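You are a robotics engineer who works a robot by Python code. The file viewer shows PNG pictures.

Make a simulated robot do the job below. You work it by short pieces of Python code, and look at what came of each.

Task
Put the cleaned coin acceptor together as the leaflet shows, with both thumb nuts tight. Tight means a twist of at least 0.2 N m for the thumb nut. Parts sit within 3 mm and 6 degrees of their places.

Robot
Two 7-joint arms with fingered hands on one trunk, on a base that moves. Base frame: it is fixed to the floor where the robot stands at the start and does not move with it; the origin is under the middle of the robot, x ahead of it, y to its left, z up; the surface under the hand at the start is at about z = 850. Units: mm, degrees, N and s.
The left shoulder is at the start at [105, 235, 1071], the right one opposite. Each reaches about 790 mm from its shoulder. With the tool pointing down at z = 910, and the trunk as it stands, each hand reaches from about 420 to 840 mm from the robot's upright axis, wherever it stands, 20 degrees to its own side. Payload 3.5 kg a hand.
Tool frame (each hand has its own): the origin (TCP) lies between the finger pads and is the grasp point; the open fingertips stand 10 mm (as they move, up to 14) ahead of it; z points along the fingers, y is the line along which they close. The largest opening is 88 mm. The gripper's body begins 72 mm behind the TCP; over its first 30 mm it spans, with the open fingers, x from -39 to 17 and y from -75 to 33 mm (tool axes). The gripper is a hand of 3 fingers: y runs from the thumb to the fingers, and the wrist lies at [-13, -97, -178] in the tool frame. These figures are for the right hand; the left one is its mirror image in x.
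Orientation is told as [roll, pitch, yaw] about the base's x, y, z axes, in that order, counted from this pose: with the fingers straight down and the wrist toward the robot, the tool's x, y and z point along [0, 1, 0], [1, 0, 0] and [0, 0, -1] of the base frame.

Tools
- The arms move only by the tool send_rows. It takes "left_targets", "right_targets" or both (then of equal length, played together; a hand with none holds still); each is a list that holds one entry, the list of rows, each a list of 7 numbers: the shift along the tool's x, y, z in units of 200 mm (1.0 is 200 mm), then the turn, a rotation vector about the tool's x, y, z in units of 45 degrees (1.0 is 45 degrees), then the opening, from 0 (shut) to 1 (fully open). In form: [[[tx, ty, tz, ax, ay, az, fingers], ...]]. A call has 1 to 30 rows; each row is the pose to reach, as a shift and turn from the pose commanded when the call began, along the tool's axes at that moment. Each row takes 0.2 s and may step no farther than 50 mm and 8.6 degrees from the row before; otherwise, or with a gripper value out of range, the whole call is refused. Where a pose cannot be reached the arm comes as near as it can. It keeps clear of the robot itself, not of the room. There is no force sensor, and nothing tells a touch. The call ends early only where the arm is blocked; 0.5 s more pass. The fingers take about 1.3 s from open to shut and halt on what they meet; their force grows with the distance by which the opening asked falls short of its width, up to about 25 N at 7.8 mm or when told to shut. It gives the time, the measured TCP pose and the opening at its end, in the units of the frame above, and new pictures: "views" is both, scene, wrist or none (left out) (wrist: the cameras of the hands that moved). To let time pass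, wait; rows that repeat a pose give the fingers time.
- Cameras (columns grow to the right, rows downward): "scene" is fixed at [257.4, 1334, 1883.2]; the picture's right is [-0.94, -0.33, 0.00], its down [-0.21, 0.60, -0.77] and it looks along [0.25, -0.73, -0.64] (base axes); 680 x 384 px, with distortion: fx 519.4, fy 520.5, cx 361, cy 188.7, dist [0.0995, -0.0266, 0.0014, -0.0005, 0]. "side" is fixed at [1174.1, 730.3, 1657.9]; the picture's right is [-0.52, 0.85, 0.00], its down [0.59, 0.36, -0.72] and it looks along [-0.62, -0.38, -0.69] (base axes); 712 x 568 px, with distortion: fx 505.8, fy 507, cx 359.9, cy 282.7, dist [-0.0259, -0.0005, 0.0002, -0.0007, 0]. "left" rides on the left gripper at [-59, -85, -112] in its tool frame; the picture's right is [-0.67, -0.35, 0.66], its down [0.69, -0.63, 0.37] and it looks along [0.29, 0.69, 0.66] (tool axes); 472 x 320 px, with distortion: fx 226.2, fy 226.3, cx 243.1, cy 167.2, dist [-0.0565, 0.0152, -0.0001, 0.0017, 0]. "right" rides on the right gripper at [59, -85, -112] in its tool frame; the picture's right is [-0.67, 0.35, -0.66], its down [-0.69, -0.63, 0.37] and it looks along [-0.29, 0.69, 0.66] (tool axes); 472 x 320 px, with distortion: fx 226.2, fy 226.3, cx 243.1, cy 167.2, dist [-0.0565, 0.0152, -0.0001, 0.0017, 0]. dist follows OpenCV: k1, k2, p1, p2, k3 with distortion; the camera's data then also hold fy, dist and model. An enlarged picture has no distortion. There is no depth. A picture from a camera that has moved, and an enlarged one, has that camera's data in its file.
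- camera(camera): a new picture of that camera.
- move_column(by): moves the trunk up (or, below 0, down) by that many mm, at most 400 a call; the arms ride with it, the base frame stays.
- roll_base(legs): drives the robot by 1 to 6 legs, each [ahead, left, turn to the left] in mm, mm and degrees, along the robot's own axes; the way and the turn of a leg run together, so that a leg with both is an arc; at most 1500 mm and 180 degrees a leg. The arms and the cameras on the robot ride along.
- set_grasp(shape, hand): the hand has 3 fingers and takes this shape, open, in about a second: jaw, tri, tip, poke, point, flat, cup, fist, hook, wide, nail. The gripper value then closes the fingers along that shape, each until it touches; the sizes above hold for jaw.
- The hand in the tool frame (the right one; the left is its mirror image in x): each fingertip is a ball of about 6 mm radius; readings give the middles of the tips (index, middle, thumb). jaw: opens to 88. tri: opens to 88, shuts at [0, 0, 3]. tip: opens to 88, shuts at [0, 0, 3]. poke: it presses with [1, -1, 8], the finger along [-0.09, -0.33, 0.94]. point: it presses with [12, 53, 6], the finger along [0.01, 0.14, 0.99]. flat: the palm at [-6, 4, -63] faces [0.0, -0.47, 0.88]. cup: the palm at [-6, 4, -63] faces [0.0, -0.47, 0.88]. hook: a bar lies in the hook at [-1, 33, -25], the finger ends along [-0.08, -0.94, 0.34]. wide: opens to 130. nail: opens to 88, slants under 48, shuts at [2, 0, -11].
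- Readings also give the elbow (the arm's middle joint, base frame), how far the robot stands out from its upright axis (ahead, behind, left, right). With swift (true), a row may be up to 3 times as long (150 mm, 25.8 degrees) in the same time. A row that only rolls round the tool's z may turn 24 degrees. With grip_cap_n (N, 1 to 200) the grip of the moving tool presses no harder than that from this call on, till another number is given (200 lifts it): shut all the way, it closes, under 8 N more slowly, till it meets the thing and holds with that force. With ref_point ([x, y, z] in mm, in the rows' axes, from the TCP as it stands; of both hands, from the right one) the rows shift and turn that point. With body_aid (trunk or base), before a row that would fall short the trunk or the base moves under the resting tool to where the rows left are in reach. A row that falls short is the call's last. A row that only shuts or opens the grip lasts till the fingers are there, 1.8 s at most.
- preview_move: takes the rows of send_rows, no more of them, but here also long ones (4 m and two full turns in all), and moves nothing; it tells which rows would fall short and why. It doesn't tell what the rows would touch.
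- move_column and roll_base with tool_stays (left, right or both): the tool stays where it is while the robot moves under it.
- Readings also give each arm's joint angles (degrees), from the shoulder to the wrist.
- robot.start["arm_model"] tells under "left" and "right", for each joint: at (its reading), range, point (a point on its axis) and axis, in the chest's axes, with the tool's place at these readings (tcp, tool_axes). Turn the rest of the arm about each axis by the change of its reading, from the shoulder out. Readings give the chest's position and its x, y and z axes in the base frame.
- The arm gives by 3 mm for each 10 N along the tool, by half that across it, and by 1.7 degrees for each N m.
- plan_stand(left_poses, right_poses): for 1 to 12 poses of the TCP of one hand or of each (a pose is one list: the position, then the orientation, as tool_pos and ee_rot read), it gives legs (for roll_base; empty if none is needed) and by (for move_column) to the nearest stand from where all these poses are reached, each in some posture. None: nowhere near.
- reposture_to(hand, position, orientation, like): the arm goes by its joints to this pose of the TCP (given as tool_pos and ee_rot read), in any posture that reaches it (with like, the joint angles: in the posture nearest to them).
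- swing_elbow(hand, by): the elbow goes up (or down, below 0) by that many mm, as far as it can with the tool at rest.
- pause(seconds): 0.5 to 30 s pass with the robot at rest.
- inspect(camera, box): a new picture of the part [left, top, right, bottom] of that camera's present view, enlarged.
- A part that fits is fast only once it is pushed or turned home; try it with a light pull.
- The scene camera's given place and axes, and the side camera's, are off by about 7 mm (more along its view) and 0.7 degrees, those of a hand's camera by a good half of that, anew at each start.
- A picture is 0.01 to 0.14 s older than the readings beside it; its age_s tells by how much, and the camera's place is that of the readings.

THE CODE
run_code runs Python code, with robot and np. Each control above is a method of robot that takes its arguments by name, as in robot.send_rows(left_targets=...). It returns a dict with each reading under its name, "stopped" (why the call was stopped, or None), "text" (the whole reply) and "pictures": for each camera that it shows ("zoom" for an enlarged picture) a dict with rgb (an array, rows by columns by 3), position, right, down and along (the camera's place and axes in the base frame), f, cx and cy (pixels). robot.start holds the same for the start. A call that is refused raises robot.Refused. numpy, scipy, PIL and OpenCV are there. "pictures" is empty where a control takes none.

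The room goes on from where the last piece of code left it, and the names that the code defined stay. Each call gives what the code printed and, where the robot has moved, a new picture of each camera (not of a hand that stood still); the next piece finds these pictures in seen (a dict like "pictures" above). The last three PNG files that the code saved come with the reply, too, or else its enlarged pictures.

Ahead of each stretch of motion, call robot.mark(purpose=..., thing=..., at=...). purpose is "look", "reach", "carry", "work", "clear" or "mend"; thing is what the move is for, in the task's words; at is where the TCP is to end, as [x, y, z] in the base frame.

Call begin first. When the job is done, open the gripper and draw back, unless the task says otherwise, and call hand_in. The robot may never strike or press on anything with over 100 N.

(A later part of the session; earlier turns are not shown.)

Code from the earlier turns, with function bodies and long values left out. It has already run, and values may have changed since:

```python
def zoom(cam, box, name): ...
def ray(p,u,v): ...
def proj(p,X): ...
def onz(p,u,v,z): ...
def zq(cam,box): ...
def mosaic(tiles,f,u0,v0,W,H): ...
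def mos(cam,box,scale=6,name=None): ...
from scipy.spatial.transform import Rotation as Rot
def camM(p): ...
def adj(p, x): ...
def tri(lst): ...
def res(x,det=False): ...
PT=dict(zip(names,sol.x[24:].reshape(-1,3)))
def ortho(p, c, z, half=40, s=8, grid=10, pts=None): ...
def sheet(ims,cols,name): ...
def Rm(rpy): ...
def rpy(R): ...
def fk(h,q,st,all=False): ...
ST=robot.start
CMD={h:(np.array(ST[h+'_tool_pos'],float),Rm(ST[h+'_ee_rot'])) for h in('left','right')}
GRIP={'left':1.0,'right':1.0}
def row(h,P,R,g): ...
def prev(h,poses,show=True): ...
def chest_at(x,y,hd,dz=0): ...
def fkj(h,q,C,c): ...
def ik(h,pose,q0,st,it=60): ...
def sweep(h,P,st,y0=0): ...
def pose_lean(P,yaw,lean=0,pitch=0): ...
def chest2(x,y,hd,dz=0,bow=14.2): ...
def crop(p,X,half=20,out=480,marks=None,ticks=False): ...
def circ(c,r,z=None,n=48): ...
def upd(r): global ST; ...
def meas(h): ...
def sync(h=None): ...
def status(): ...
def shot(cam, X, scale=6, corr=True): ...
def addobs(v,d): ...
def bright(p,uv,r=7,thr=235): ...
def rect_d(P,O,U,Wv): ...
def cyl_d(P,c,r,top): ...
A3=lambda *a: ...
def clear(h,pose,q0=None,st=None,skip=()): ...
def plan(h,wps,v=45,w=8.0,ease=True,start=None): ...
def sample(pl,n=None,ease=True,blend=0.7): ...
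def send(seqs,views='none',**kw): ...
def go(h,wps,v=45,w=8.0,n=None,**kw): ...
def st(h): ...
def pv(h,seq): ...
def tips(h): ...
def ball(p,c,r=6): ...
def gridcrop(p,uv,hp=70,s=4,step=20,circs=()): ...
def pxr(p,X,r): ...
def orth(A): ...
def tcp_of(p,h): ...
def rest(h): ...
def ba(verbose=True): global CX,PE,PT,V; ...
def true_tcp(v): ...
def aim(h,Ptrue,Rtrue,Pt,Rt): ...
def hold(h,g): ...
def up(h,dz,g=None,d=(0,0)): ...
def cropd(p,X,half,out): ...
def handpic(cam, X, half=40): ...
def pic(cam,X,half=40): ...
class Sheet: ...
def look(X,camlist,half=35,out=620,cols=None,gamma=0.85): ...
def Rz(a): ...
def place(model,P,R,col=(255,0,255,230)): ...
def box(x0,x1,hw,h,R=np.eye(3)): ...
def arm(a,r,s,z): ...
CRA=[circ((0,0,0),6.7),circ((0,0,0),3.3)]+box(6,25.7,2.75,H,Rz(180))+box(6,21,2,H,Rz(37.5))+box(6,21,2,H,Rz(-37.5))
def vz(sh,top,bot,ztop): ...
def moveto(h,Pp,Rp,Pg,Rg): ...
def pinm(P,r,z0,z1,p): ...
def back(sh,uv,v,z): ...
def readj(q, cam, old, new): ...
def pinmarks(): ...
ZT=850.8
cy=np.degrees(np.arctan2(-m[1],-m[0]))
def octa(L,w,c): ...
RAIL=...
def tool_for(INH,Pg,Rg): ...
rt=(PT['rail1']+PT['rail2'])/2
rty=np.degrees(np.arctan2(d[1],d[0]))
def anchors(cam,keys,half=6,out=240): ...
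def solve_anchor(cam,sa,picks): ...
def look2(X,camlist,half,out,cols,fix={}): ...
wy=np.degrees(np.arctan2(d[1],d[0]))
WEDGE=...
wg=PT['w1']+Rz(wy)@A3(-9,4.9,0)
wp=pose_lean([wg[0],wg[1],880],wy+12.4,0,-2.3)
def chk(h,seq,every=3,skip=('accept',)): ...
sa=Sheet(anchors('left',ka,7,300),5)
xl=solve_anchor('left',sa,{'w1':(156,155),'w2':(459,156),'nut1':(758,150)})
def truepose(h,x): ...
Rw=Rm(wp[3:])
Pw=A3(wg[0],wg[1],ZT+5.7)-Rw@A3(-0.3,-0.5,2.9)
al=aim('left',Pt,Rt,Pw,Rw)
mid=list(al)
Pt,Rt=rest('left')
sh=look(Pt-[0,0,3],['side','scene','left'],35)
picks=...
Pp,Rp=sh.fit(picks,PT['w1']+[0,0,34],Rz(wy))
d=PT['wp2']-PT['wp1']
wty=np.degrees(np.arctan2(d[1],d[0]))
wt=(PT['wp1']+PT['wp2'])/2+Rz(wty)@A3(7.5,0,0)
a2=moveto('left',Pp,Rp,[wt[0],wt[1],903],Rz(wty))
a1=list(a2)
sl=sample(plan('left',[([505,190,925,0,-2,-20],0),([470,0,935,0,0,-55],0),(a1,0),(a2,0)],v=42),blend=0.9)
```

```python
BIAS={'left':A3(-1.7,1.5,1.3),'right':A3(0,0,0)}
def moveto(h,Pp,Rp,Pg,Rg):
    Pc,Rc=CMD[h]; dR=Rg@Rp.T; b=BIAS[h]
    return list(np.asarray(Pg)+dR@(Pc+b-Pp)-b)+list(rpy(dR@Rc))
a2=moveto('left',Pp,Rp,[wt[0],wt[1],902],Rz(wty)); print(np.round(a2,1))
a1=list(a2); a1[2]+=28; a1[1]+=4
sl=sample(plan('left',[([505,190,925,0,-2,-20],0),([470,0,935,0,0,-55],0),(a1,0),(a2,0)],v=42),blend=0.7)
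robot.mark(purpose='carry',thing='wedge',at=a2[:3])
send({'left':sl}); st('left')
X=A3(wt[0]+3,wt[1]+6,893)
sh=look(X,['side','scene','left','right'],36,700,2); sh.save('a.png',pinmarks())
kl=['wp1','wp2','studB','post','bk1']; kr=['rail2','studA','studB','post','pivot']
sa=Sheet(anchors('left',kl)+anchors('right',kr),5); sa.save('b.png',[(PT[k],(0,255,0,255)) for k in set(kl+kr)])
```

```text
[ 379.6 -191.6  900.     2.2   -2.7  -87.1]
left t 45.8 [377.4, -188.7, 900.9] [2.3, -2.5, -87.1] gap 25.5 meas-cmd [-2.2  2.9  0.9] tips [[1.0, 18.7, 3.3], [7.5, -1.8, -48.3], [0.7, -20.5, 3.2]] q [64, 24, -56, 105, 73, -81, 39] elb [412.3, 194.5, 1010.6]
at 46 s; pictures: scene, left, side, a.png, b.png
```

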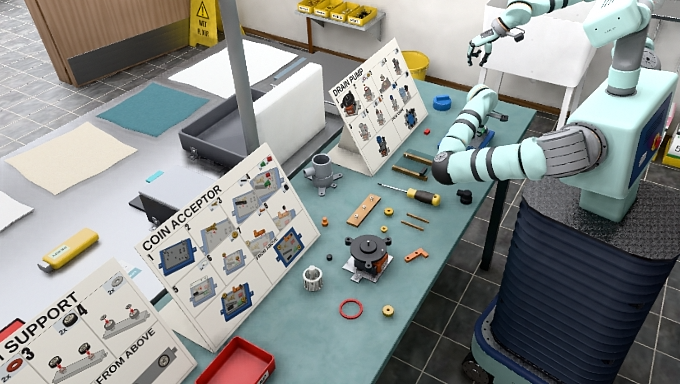

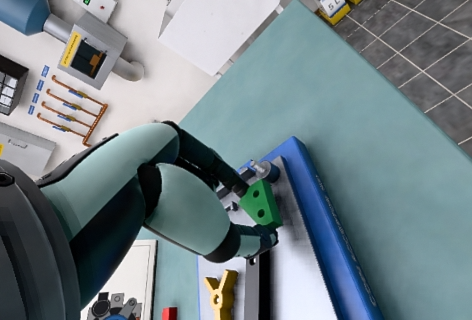

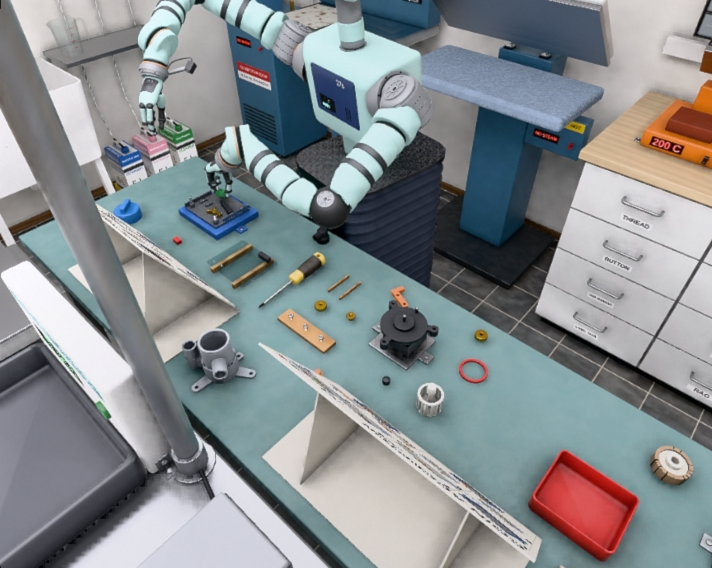

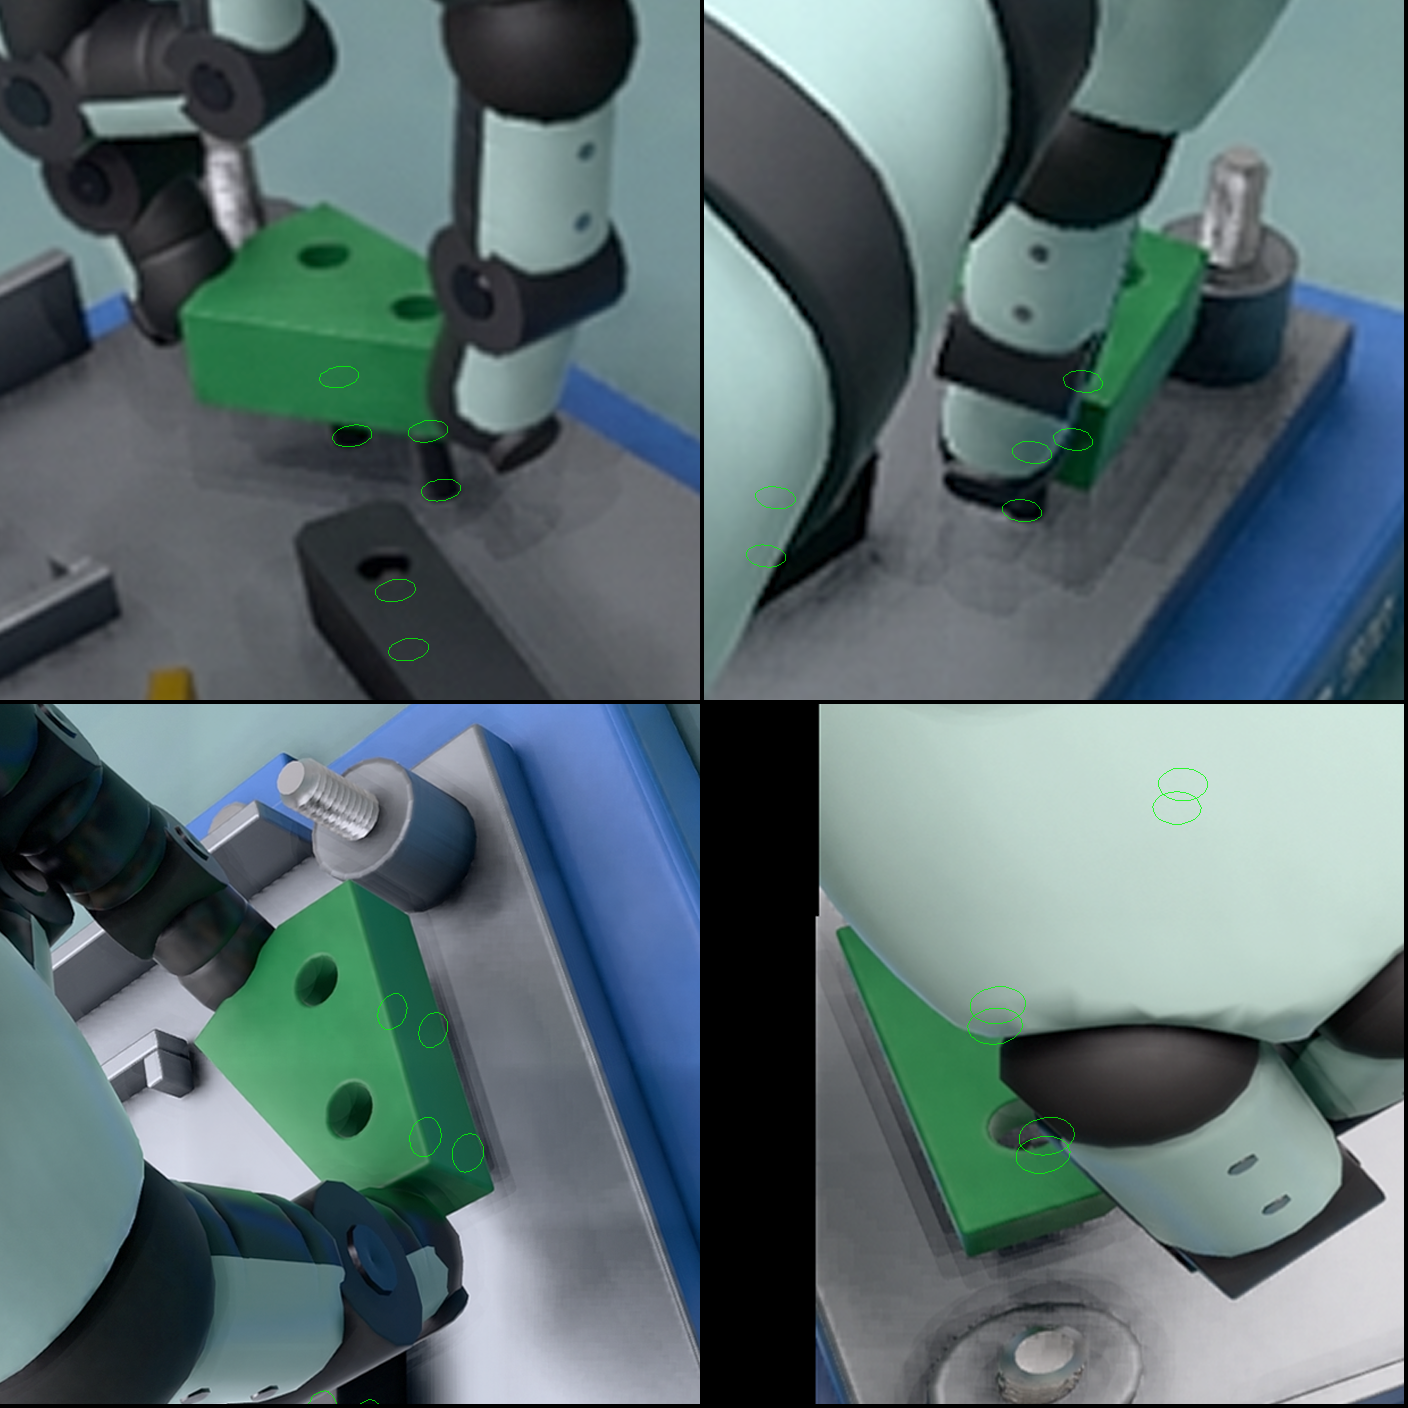

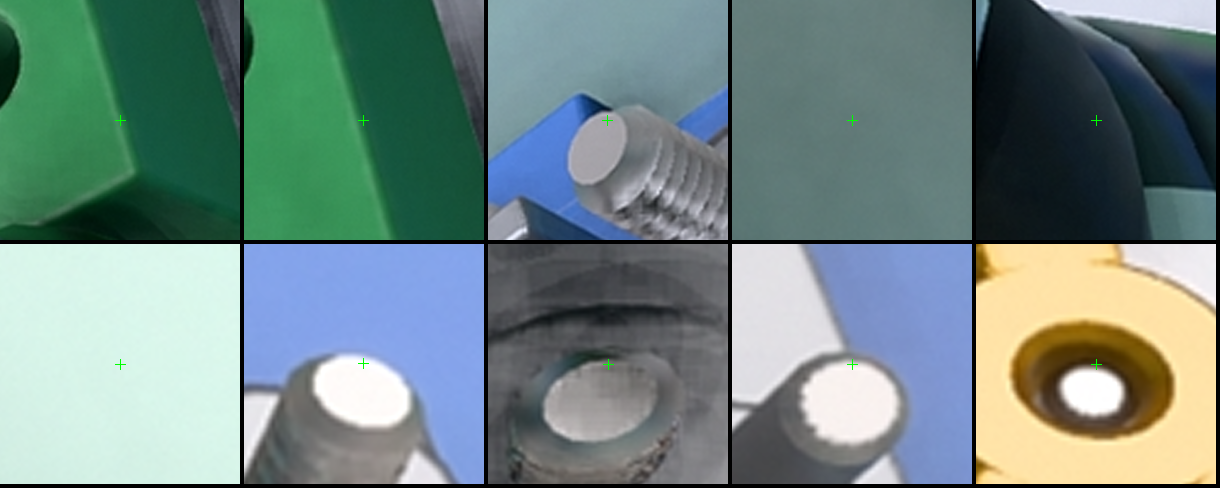

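```python
xl=solve_anchor('left',sa,{'studB':(598,148)})
xr=solve_anchor('right',sa,{'studA':(362,391),'studB':(600,401),'post':(851,402),'pivot':(1092,390)})
sh.c[2]=adj(sh.c[2],xl); sh.c[3]=adj(sh.c[3],xr)
picks=[((0,0,0),(324,256)),((-15,0,0),(415,307)),((1.8,16.7,0),(184,313)),((1.8,16.7,-10),(196,401)),((8.6,-6.9,0),(325,204)),((8.6,-6.9,0),(1204,248)),((-24,-6.8,0),(1106,403)),((-24,-6.8,-10),(1089,490)),
((0,0,0),(316,980)),((-15,0,0),(349,1109)),((8.6,-6.9,0),(349,881)),((8.6,-6.9,-10),(408,915)),((1.8,16.7,0),(195,1041)),((-24,-6.8,0),(429,1161)),((-24,-6.8,-10),(494,1190)),((8.6,-6.9,0),(965,1232)),((8.6,-6.9,-10),(967,1257)),((-24,-6.8,0),(843,927))]
Pp,Rp=sh.fit(picks,A3(wt[0],wt[1],902),Rz(wty)); sh.save('a.png',place(WEDGE,Pp,Rp)+pinmarks())
for s,k in((0,'wp2'),(-15,'wp1')): print((Pp+Rp@A3(s,0,-10)).round(2),PT[k].round(2))
print(truepose('left',xl)[0]-CMD['left'][0])
```

```text
left anchor [ 0.35 -1.01 -0.03] [ 0.13  0.05 -0.  ] res [0.01, -0.02]
right anchor [-0.76 -1.68  0.77] [ 0.01  0.05 -0.06] res [0.01, 0.01, -0.06, -0.04, 0.03, -0.18, 0.01, 0.19]
fit [ 369.68 -196.79  899.47] rpy [  2.6   0.6 -99. ] res mm [0.3, 0.4, 0.3, 0.2, 0.1, 0.8, 0.5, 0.2, 0.2, 0.3, 0.3, 0.4, 0.1, 0.2, 0.5, 0.1, 0.3, 0.5]
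[ 370.15 -196.75  889.48] [ 371.19 -196.84  886.58]
[ 372.49 -181.94  889.65] [ 373.98 -182.11  886.58]
[-2.01394558  2.10518257 -0.6607544 ]
at 46 s; pictures: a.png
```

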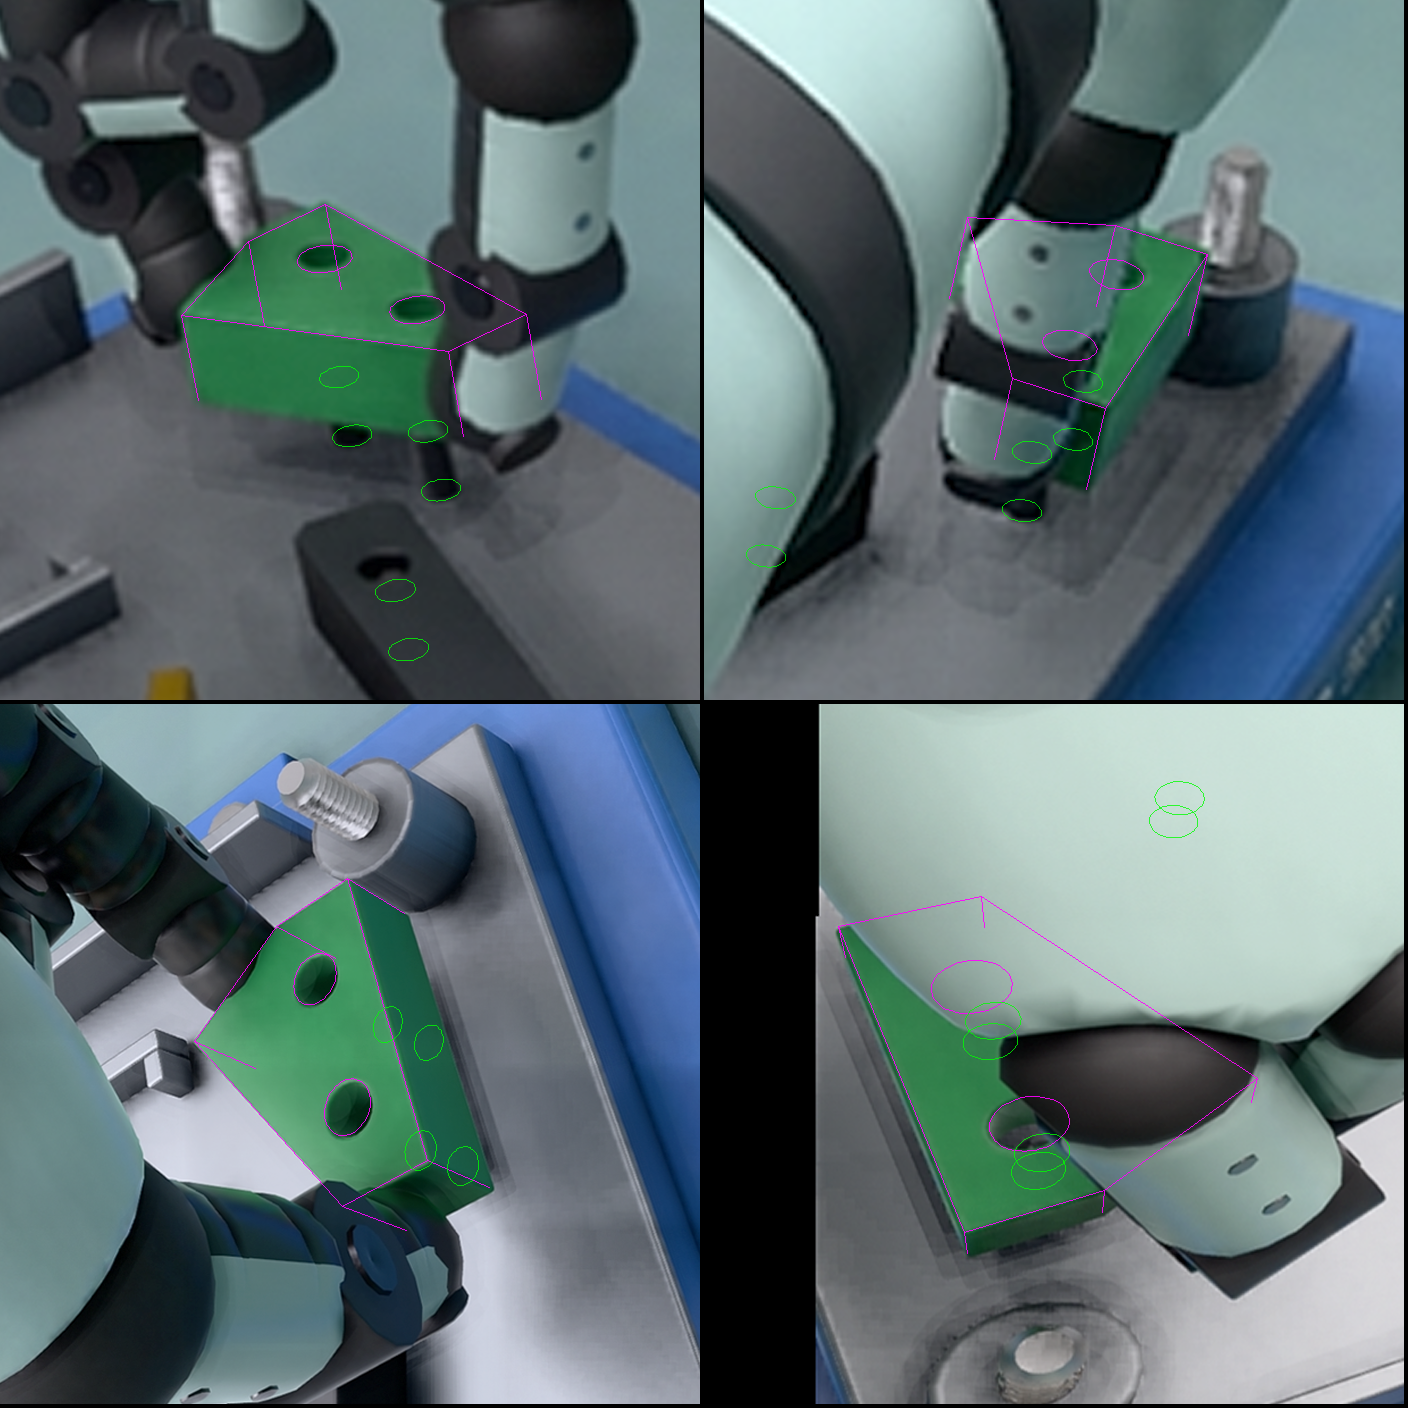

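```python
Rg=Rz(wty)@Rot.from_euler('x',0.6,degrees=True).as_matrix()
a=[moveto('left',Pp,Rp,[wt[0]-0.1,wt[1],z],Rg) for z in(899.0,897.8,896.4,894.6,892,889.8,888.7)]
robot.mark(purpose='carry',thing='wedge',at=a[-1][:3])
send({'left':[(A3(*p[:3]),Rm(p[3:]),0) for p in a]}); st('left')
sh=look(A3(wt[0]+3,wt[1]+6,886),['side','scene','left'],34); sh.save('a.png',place(WEDGE,A3(wt[0],wt[1],888.6),Rz(wty)))
```

```text
left t 47.9 [379.0, -190.6, 889.7] [-0.1, -3.1, -88.7] gap 25.7 meas-cmd [-2.3  1.3  0.8] tips [[1.0, 18.7, 3.3], [7.5, -1.8, -48.3], [0.7, -20.5, 3.2]] q [63, 24, -56, 103, 75, -77, 33] elb [409.0, 201.4, 1002.9]
at 48 s; pictures: scene, left, side, a.png
```

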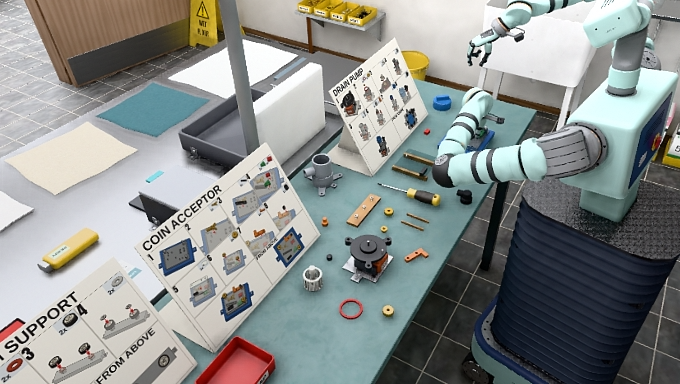

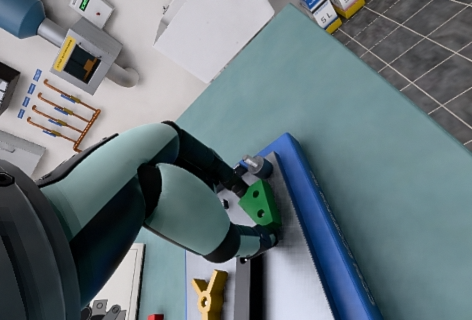

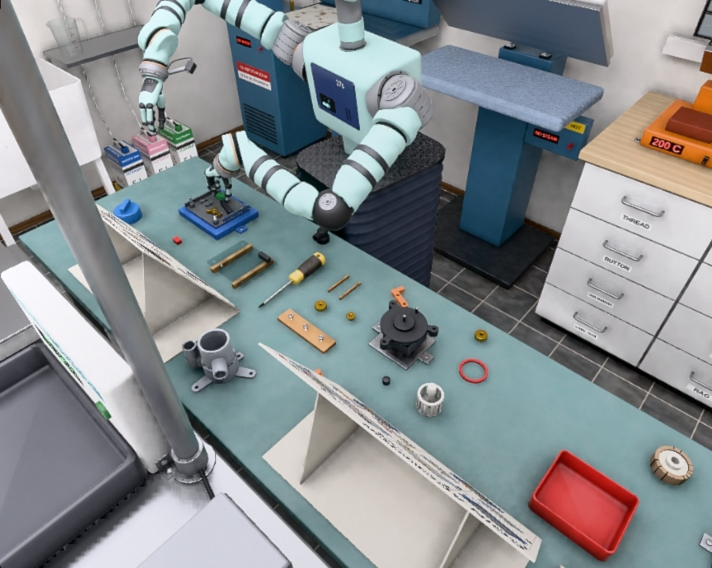

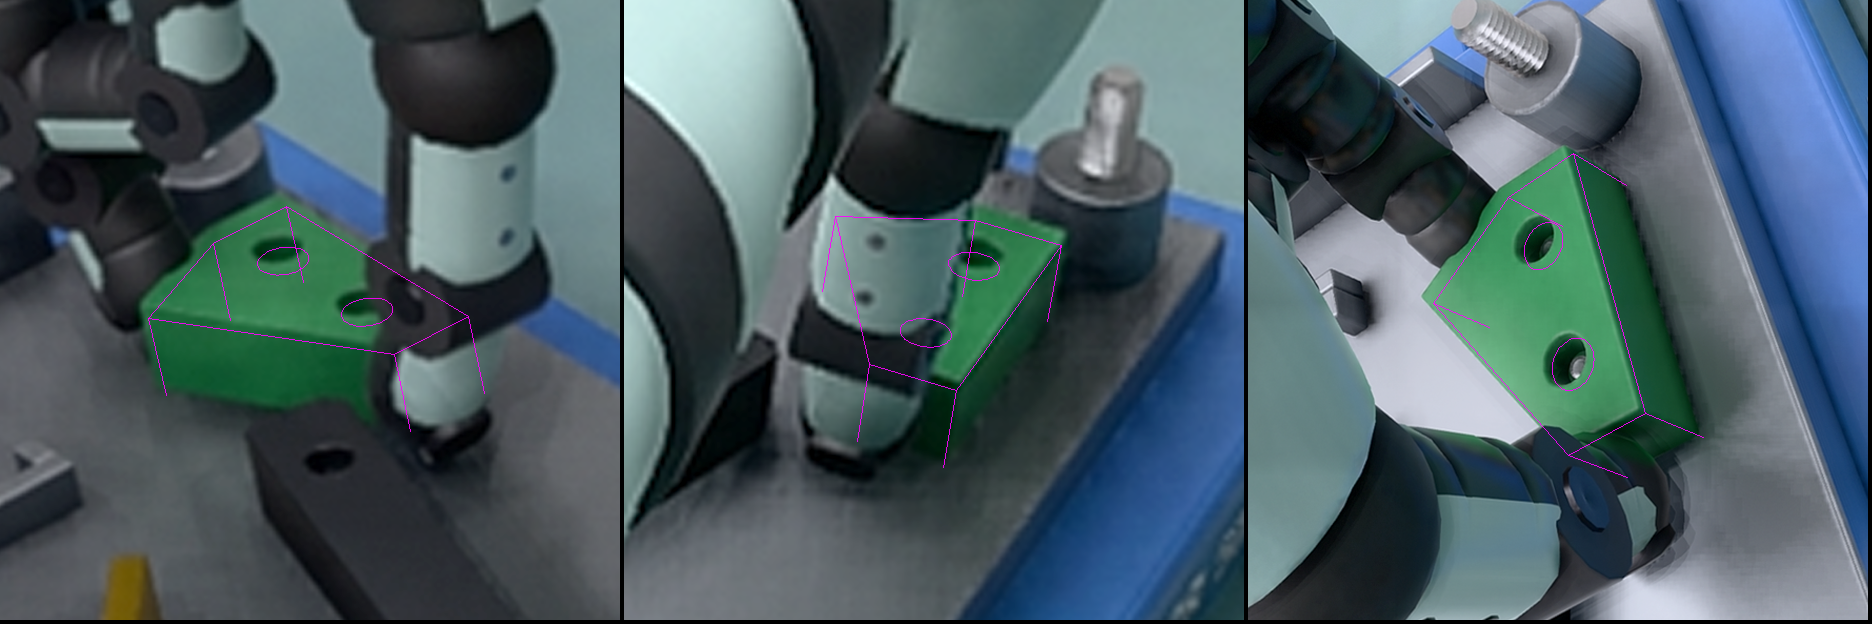

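```python
mc=(PT['m1']+PT['m2']+PT['m3']+PT['m4'])/4; d=(PT['m3']+PT['m4']-PT['m1']-PT['m2'])/2; my=np.degrees(np.arctan2(d[1],d[0])); print(mc,my,np.linalg.norm(d),np.linalg.norm(PT['m2']+PT['m3']-PT['m1']-PT['m4'])/2)
Pr_,Rr_=truepose('right',xr); print('right true',Pr_.round(1),rpy(Rr_).round(1),'cmd',CMD['right'][0],rpy(CMD['right'][1]).round(1))
CMD['right']=(Pr_,Rr_)
sl=[up('left',-0.7,0.0),up('left',-0.7,0.39),up('left',-0.7,0.39),up('left',5,0.39),up('left',18,0.39),up('left',40,0.39)]
sl+=sample(plan('left',[([480,0,955,0,0,-55],0.45),([520,250,985,0,0,-20],0.45),([475,540,960,0,0,12],0.45),([PT['nut2'][0]+1.7,PT['nut2'][1]-1.5,890,0,0,20],0.45)],start=sl[-1][:2]),blend=1.0)
sl=[(P,R,g if i<6 else 0.42) for i,(P,R,g) in enumerate(sl)]
mp=pose_lean([mc[0],mc[1],880],my+90,0,-2.5)
sr=[hold('right',GRIP['right'])]*9+sample(plan('right',[([535,-205,935]+mp[3:],0.26),(mp,0.26)],v=32,w=6))
n=max(len(sl),len(sr)); sl+=[sl[-1]]*(n-len(sl)); sr+=[sr[-1]]*(n-len(sr)); print(n)
print(robot.preview_move(left_targets=[[row('left',*x) for x in sl[:30]]],right_targets=[[row('right',*x) for x in sr[:30]]])['text'])
chk('left',sl); chk('right',sr[9:])
```

```text
[ 553.60438092 -186.35548051  861.28781082] -105.6812859920911 20.67405906708806 12.806955050500234
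right true [ 435.3 -298.  1079.4] [-1.2 -3.5 18.2] cmd [ 437.  -297.5 1079.4] [-1.3 -3.5 18.2]
27
every row is in reach
left fingertips at the last pose, as now bent (base frame): [[474.0, 596.0, 888.0], [453.0, 596.0, 939.0], [438.0, 582.0, 888.0]]
right fingertips at the last pose, as now bent (base frame): [[571.0, -192.0, 877.0], [548.0, -193.0, 920.0], [538.0, -183.0, 878.0]]
worst (48, 'pump', 'h2', [475.0, 534.0, 951.0]) end q [63.0, 129.0, -112.0, 106.0, 53.0, -9.0, 77.0] elb [177.0, 515.0, 1279.0]
worst (37, 'drainleaf', 'h2', [554.0, -186.0, 880.0]) end q [103.0, 32.0, -108.0, 85.0, -140.0, 58.0, -103.0] elb [262.0, -334.0, 1197.0]
at 48 s; pictures: scene, side
```

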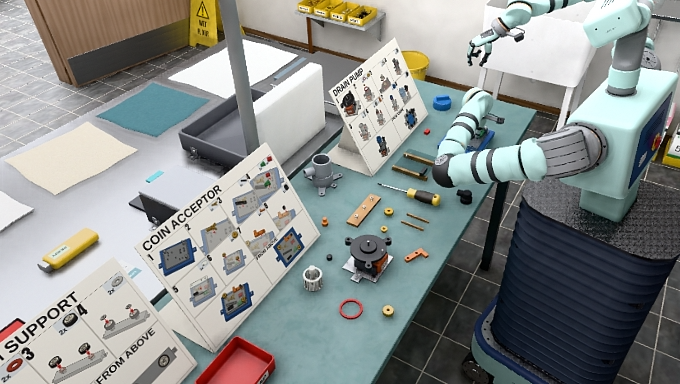

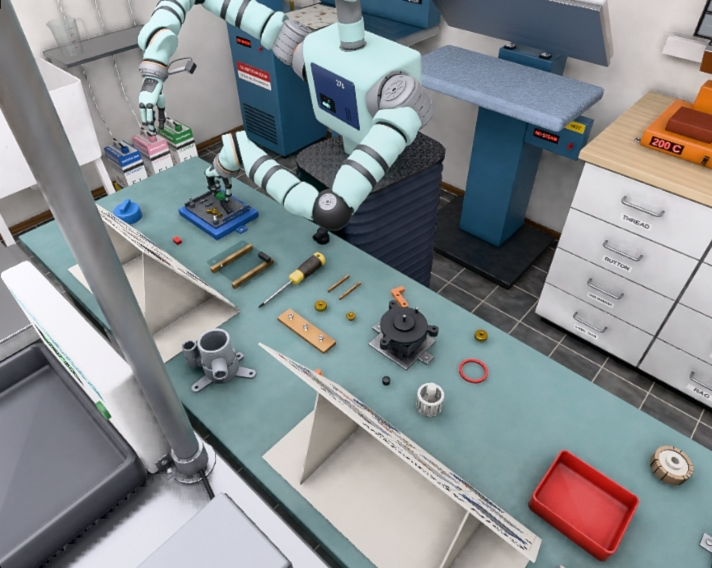

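```python
robot.mark(purpose='clear',thing='wedge',at=[379,-191,930])
send({'left':sl[:6]})
robot.mark(purpose='reach',thing='magnet (right hand) and thumb nut (left hand)',at=[mc[0],mc[1],880])
send({'left':sl[6:],'right':sr[6:]}); upd(robot.set_grasp(shape='tri',hand='left')); GRIP['left']=1.0; st('left'); st('right')
def boxm(L,w,h):
    t=np.array([[L,w,0],[-L,w,0],[-L,-w,0],[L,-w,0],[L,w,0]],float); return [t]+[np.array([c,c-[0,0,h]]) for c in t[:4]]
MAG=boxm(10.4,6.45,10.4)
sh=look(mc+[0,0,8],['side','scene','right'],30); sh.save('a.png',place(MAG,mc,Rz(my))+[(ball(sh.c[0],t),(0,255,0,200)) for t in tips('right')][:0])
Sheet([cropd(pic(c,A3(400,-178,886),70),A3(400,-178,886),70,900) for c in('side','scene')],2).save('b.png',place(CRA,A3(*PT['pivot'][:2],888.6),Rz(cy))+place(RAIL,A3(rt[0],rt[1],888.6),Rz(rty))+place(WEDGE,A3(wt[0],wt[1],888.6),Rz(wty)))
```

```text
left t 56.6 [458.4, 589.1, 891.9] [0.0, 0.1, 20.2] gap 80.8 meas-cmd [-1.1  0.8  1.9] tips [[-8.1, 49.0, 1.5], [7.6, 44.3, 2.8], [-0.6, -49.3, 1.1]] q [62, 131, -111, 107, 54, -10, 76] elb [172.5, 512.6, 1285.0]
right t 56.6 [552.9, -186.7, 882.8] [-0.3, -2.3, -16.0] gap 22.3 meas-cmd [-0.7 -0.3  2.8] tips [[-0.3, 17.9, 3.7], [-7.1, -3.1, -40.7], [0.3, -18.4, 1.5]] q [106, 32, -111, 86, -138, 56, -100] elb [263.5, -328.2, 1212.3]
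at 57 s; pictures: scene, right, left, side, a.png, b.png
```

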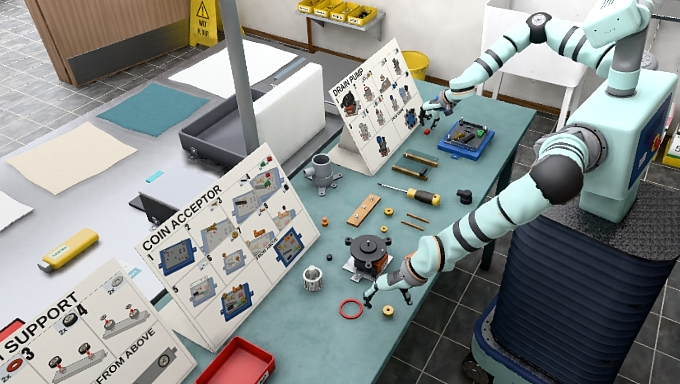

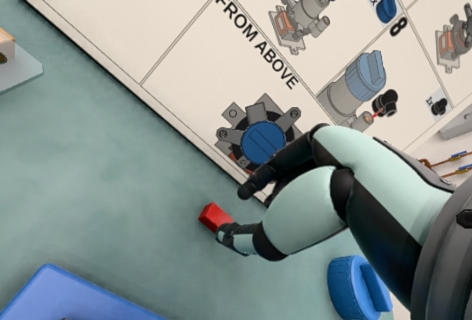

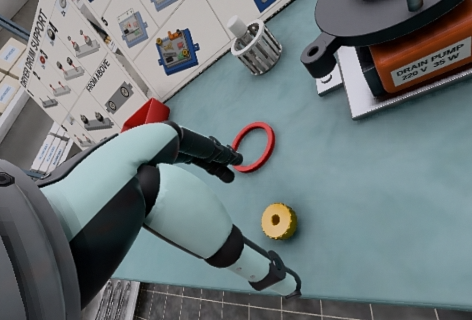

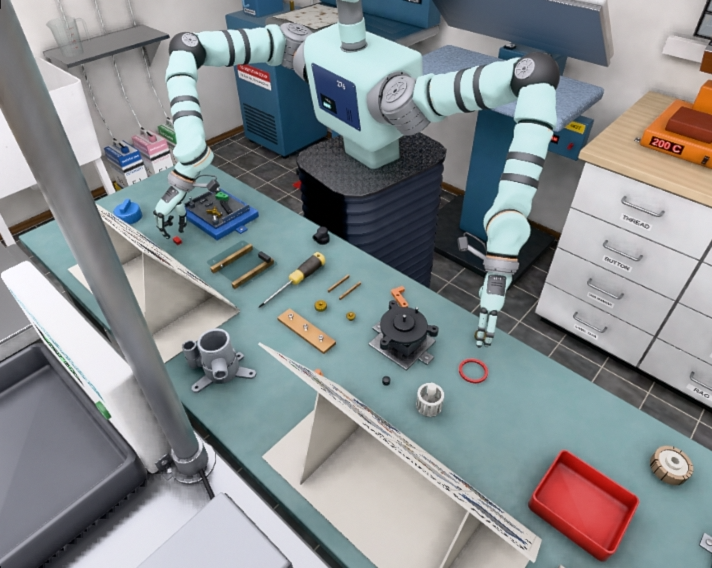

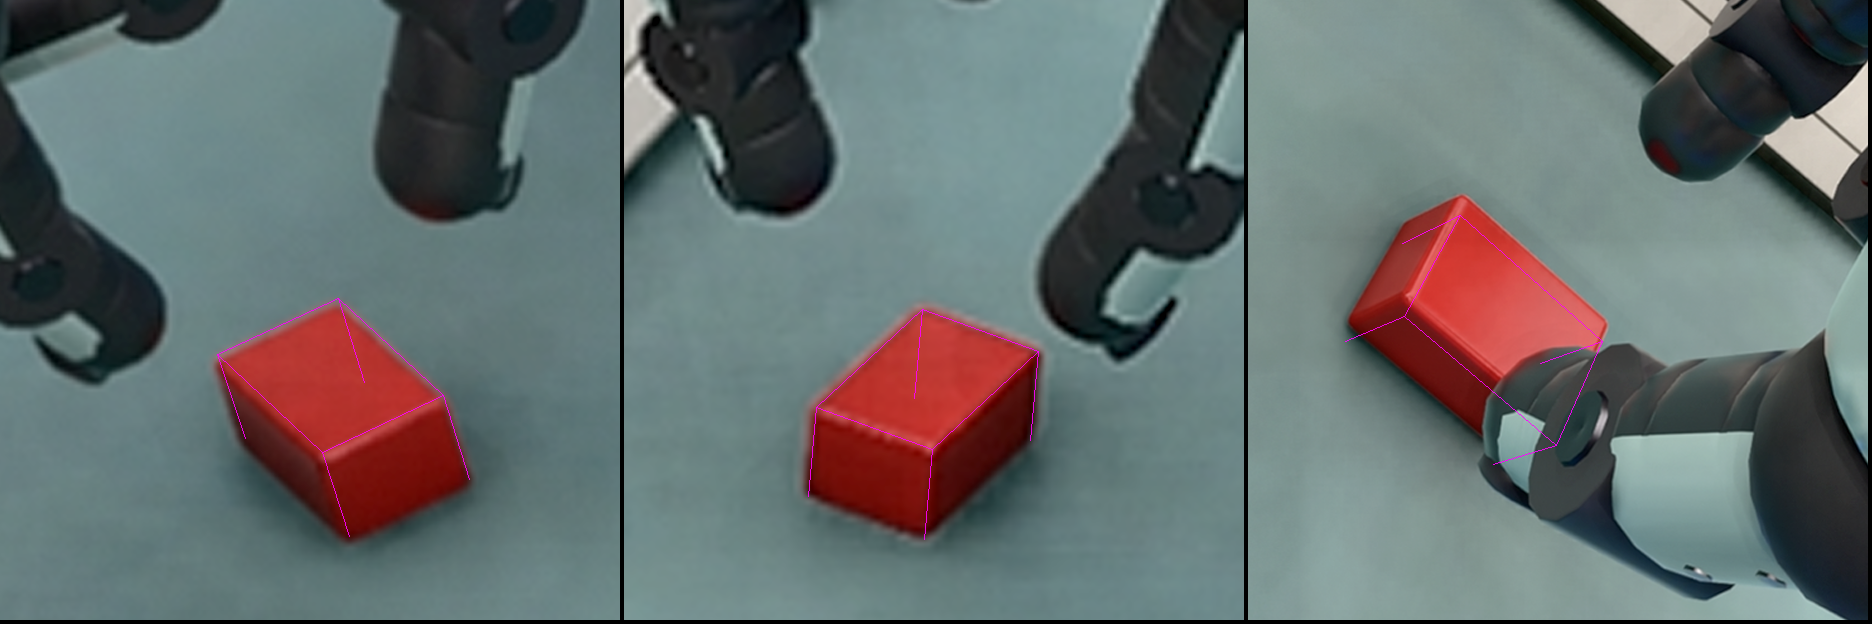

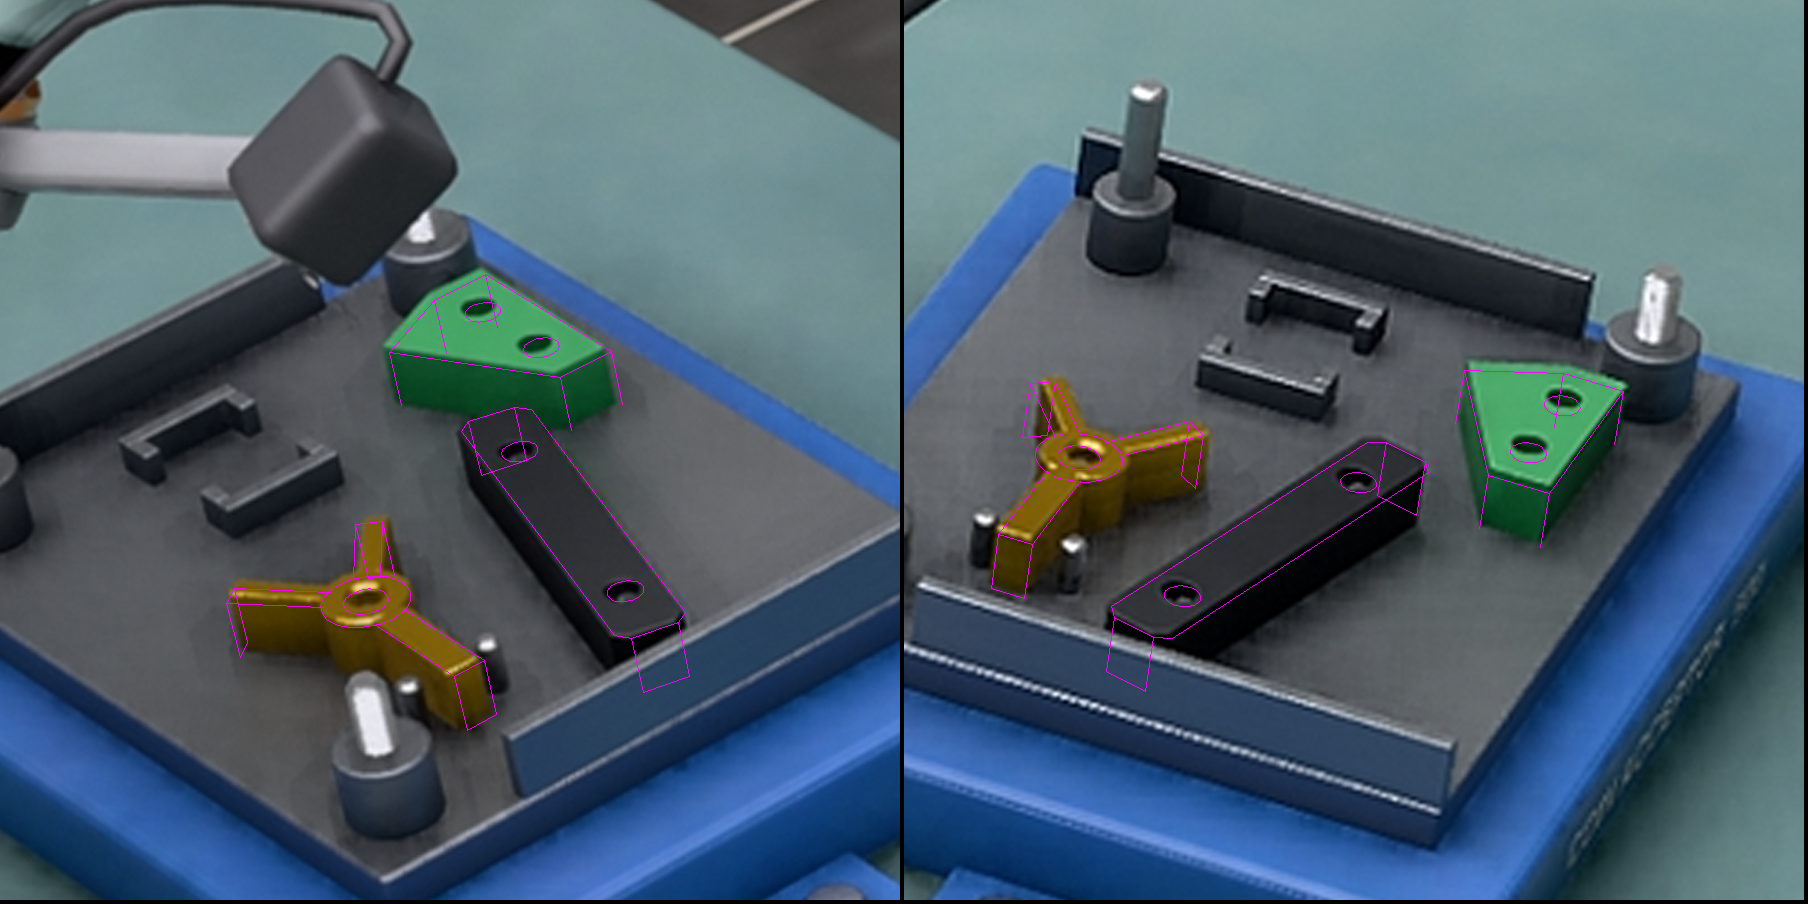

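```python
ti,e1=sh.tri((118,314),(786,165)); tt,e2=sh.tri((430,166),(1090,279)); print(ti.round(1),e1,tt.round(1),e2)
P,R=rest('right'); ft=np.array(ST['right_fingertips'])
print('tcp from tips',(ti-R@ft[0]).round(1),(tt-R@ft[2]).round(1))
cs=[mc+Rz(my)@A3(*c) for c in((-10.4,6.45,0),(-10.4,-6.45,0),(10.4,6.45,0),(-10.4,-6.45,-10.4))]
xr=solve_anchor('right',sh,{tuple(cs[0]):(1462,194),tuple(cs[1]):(1407,295),tuple(cs[2]):(1608,325),tuple(cs[3]):(1347,323)})
print('tcp from hand camera',truepose('right',xr)[0].round(1),'cmd',CMD['right'][0].round(1))
NUT=[circ((0,0,0),13.2),circ((0,0,0),4.0),circ((0,0,-13),13.2)]
sh2=look(PT['nut2']+[0,0,10],['side','scene','left'],62); sh2.save('b.png',place(NUT,PT['nut2'],np.eye(3)))
sa=Sheet(anchors('left',['nut2'],16,600),1); sa.save('c.png',place(NUT,PT['nut2'],np.eye(3)))
```

```text
[ 570.5 -191.5  878.6] [0.48 0.48] [ 538.2 -183.1  878. ] [0.12 0.12]
tcp from tips [ 553.2 -186.2  881.6] [ 555.7 -188.5  880.3]
right anchor [-0.26  2.1   1.62] [-0.05 -0.08 -0.03] res [0.14, 0.16, 0.0, 0.13, -0.2, -0.22, 0.02, -0.06]
tcp from hand camera [ 554.8 -187.7  881.4] cmd [ 553.6 -186.4  880. ]
at 57 s; pictures: b.png, c.png
```

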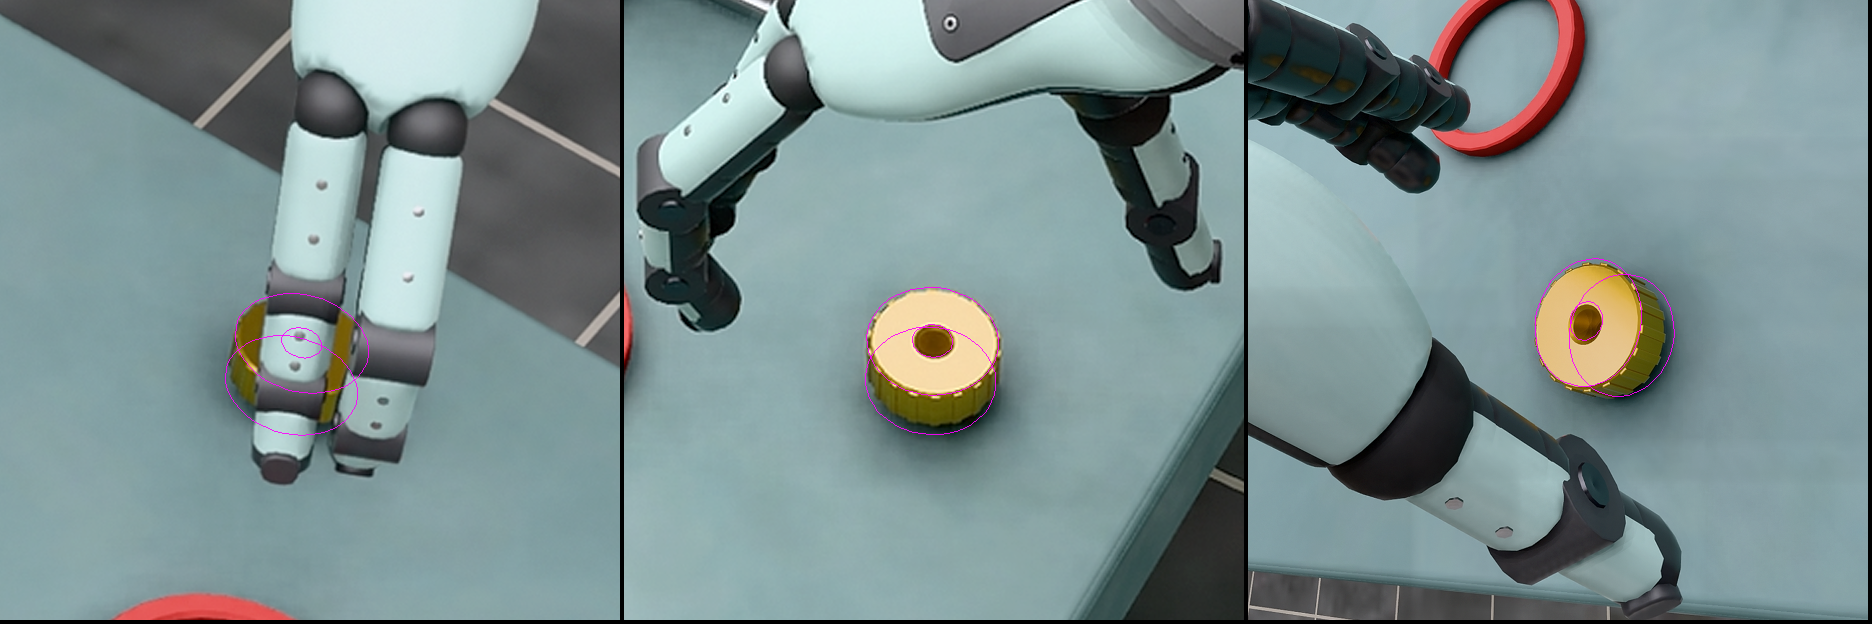

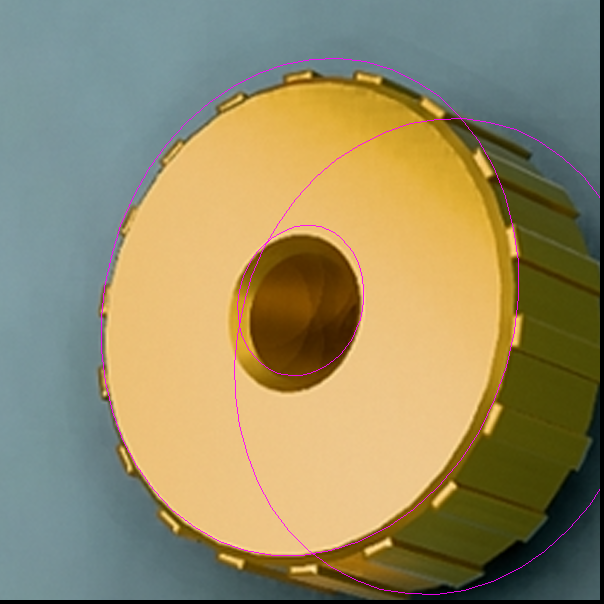

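```python
xl=solve_anchor('left',sa,{'nut2':(295,313)})
Pl_,Rl_=truepose('left',xl); BIAS['left']=Pl_-CMD['left'][0]; BIAS['right']=A3(1.0,-1.1,1.2); print(BIAS)
Rn=Rm([0,0,20]); Pn=A3(PT['nut2'][0],PT['nut2'][1],858.8)-Rn@A3(0,0.3,2.9)
al=list(Pn-BIAS['left'])+list(rpy(CMD['left'][1]))
Rw=CMD['right'][1]; ar=list(A3(mc[0],mc[1],856.8)-Rw@A3(0,-0.4,2.7)-BIAS['right'])+list(rpy(Rw))
print(np.round(al,1),np.round(ar,1))
sl=[(A3(al[0],al[1],al[2]+z),Rm(al[3:]),g) for z,g in((26,0.78),(21,0.6),(15,0.5),(9,0.47),(4,0.45),(0,0.44))]
sr=[(A3(ar[0],ar[1],ar[2]+z),Rw,0.25) for z in(19,15,10,6,2,0)]
robot.mark(purpose='reach',thing='magnet (right hand) and thumb nut (left hand)',at=ar[:3])
send({'left':sl,'right':sr}); send({'left':[hold('left',0)],'right':[hold('right',0)]},grip_cap_n=8); st('left'); st('right')
sh=Sheet([cropd(pic(c,X,30),X,30,560) for X,cs_ in((mc,('side','scene','right')),(PT['nut2']-[0,0,3],('side','scene','left'))) for c in cs_],3,0.85)
sh.save('a.png',place(MAG,mc,Rz(my))+place(NUT[:2],PT['nut2'],np.eye(3)))
```

```text
left anchor [ 0.19 -0.46  0.08] [ 0.07  0.03 -0.02] res [0.0, -0.01]
{'left': array([-0.26236376,  1.6568082 ,  1.53384357]), 'right': array([ 1. , -1.1,  1.2])}
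[457.8 588.  860.2   0.    0.   20. ] [ 552.9 -185.3  858.3    0.    -2.5  -15.7]
left t 59.7 [455.1, 588.0, 861.4] [0.0, 0.1, 20.2] gap 20.2 meas-cmd [-2.7 -0.   1.2] tips [[-7.4, 15.1, 2.9], [7.0, 14.1, 2.6], [-0.1, -16.9, 2.2]] q [79, 129, -127, 105, 42, -12, 84] elb [168.9, 525.8, 1254.5]
right t 59.7 [553.0, -186.4, 861.1] [-0.3, -2.2, -16.0] gap 8.7 meas-cmd [ 0.1 -1.1  2.8] tips [[1.8, 7.7, 4.1], [-6.7, -2.3, -42.6], [-0.5, -12.8, 2.0]] q [104, 31, -112, 84, -140, 55, -98] elb [264.9, -327.5, 1195.2]
at 60 s; pictures: scene, right, left, side, a.png
```

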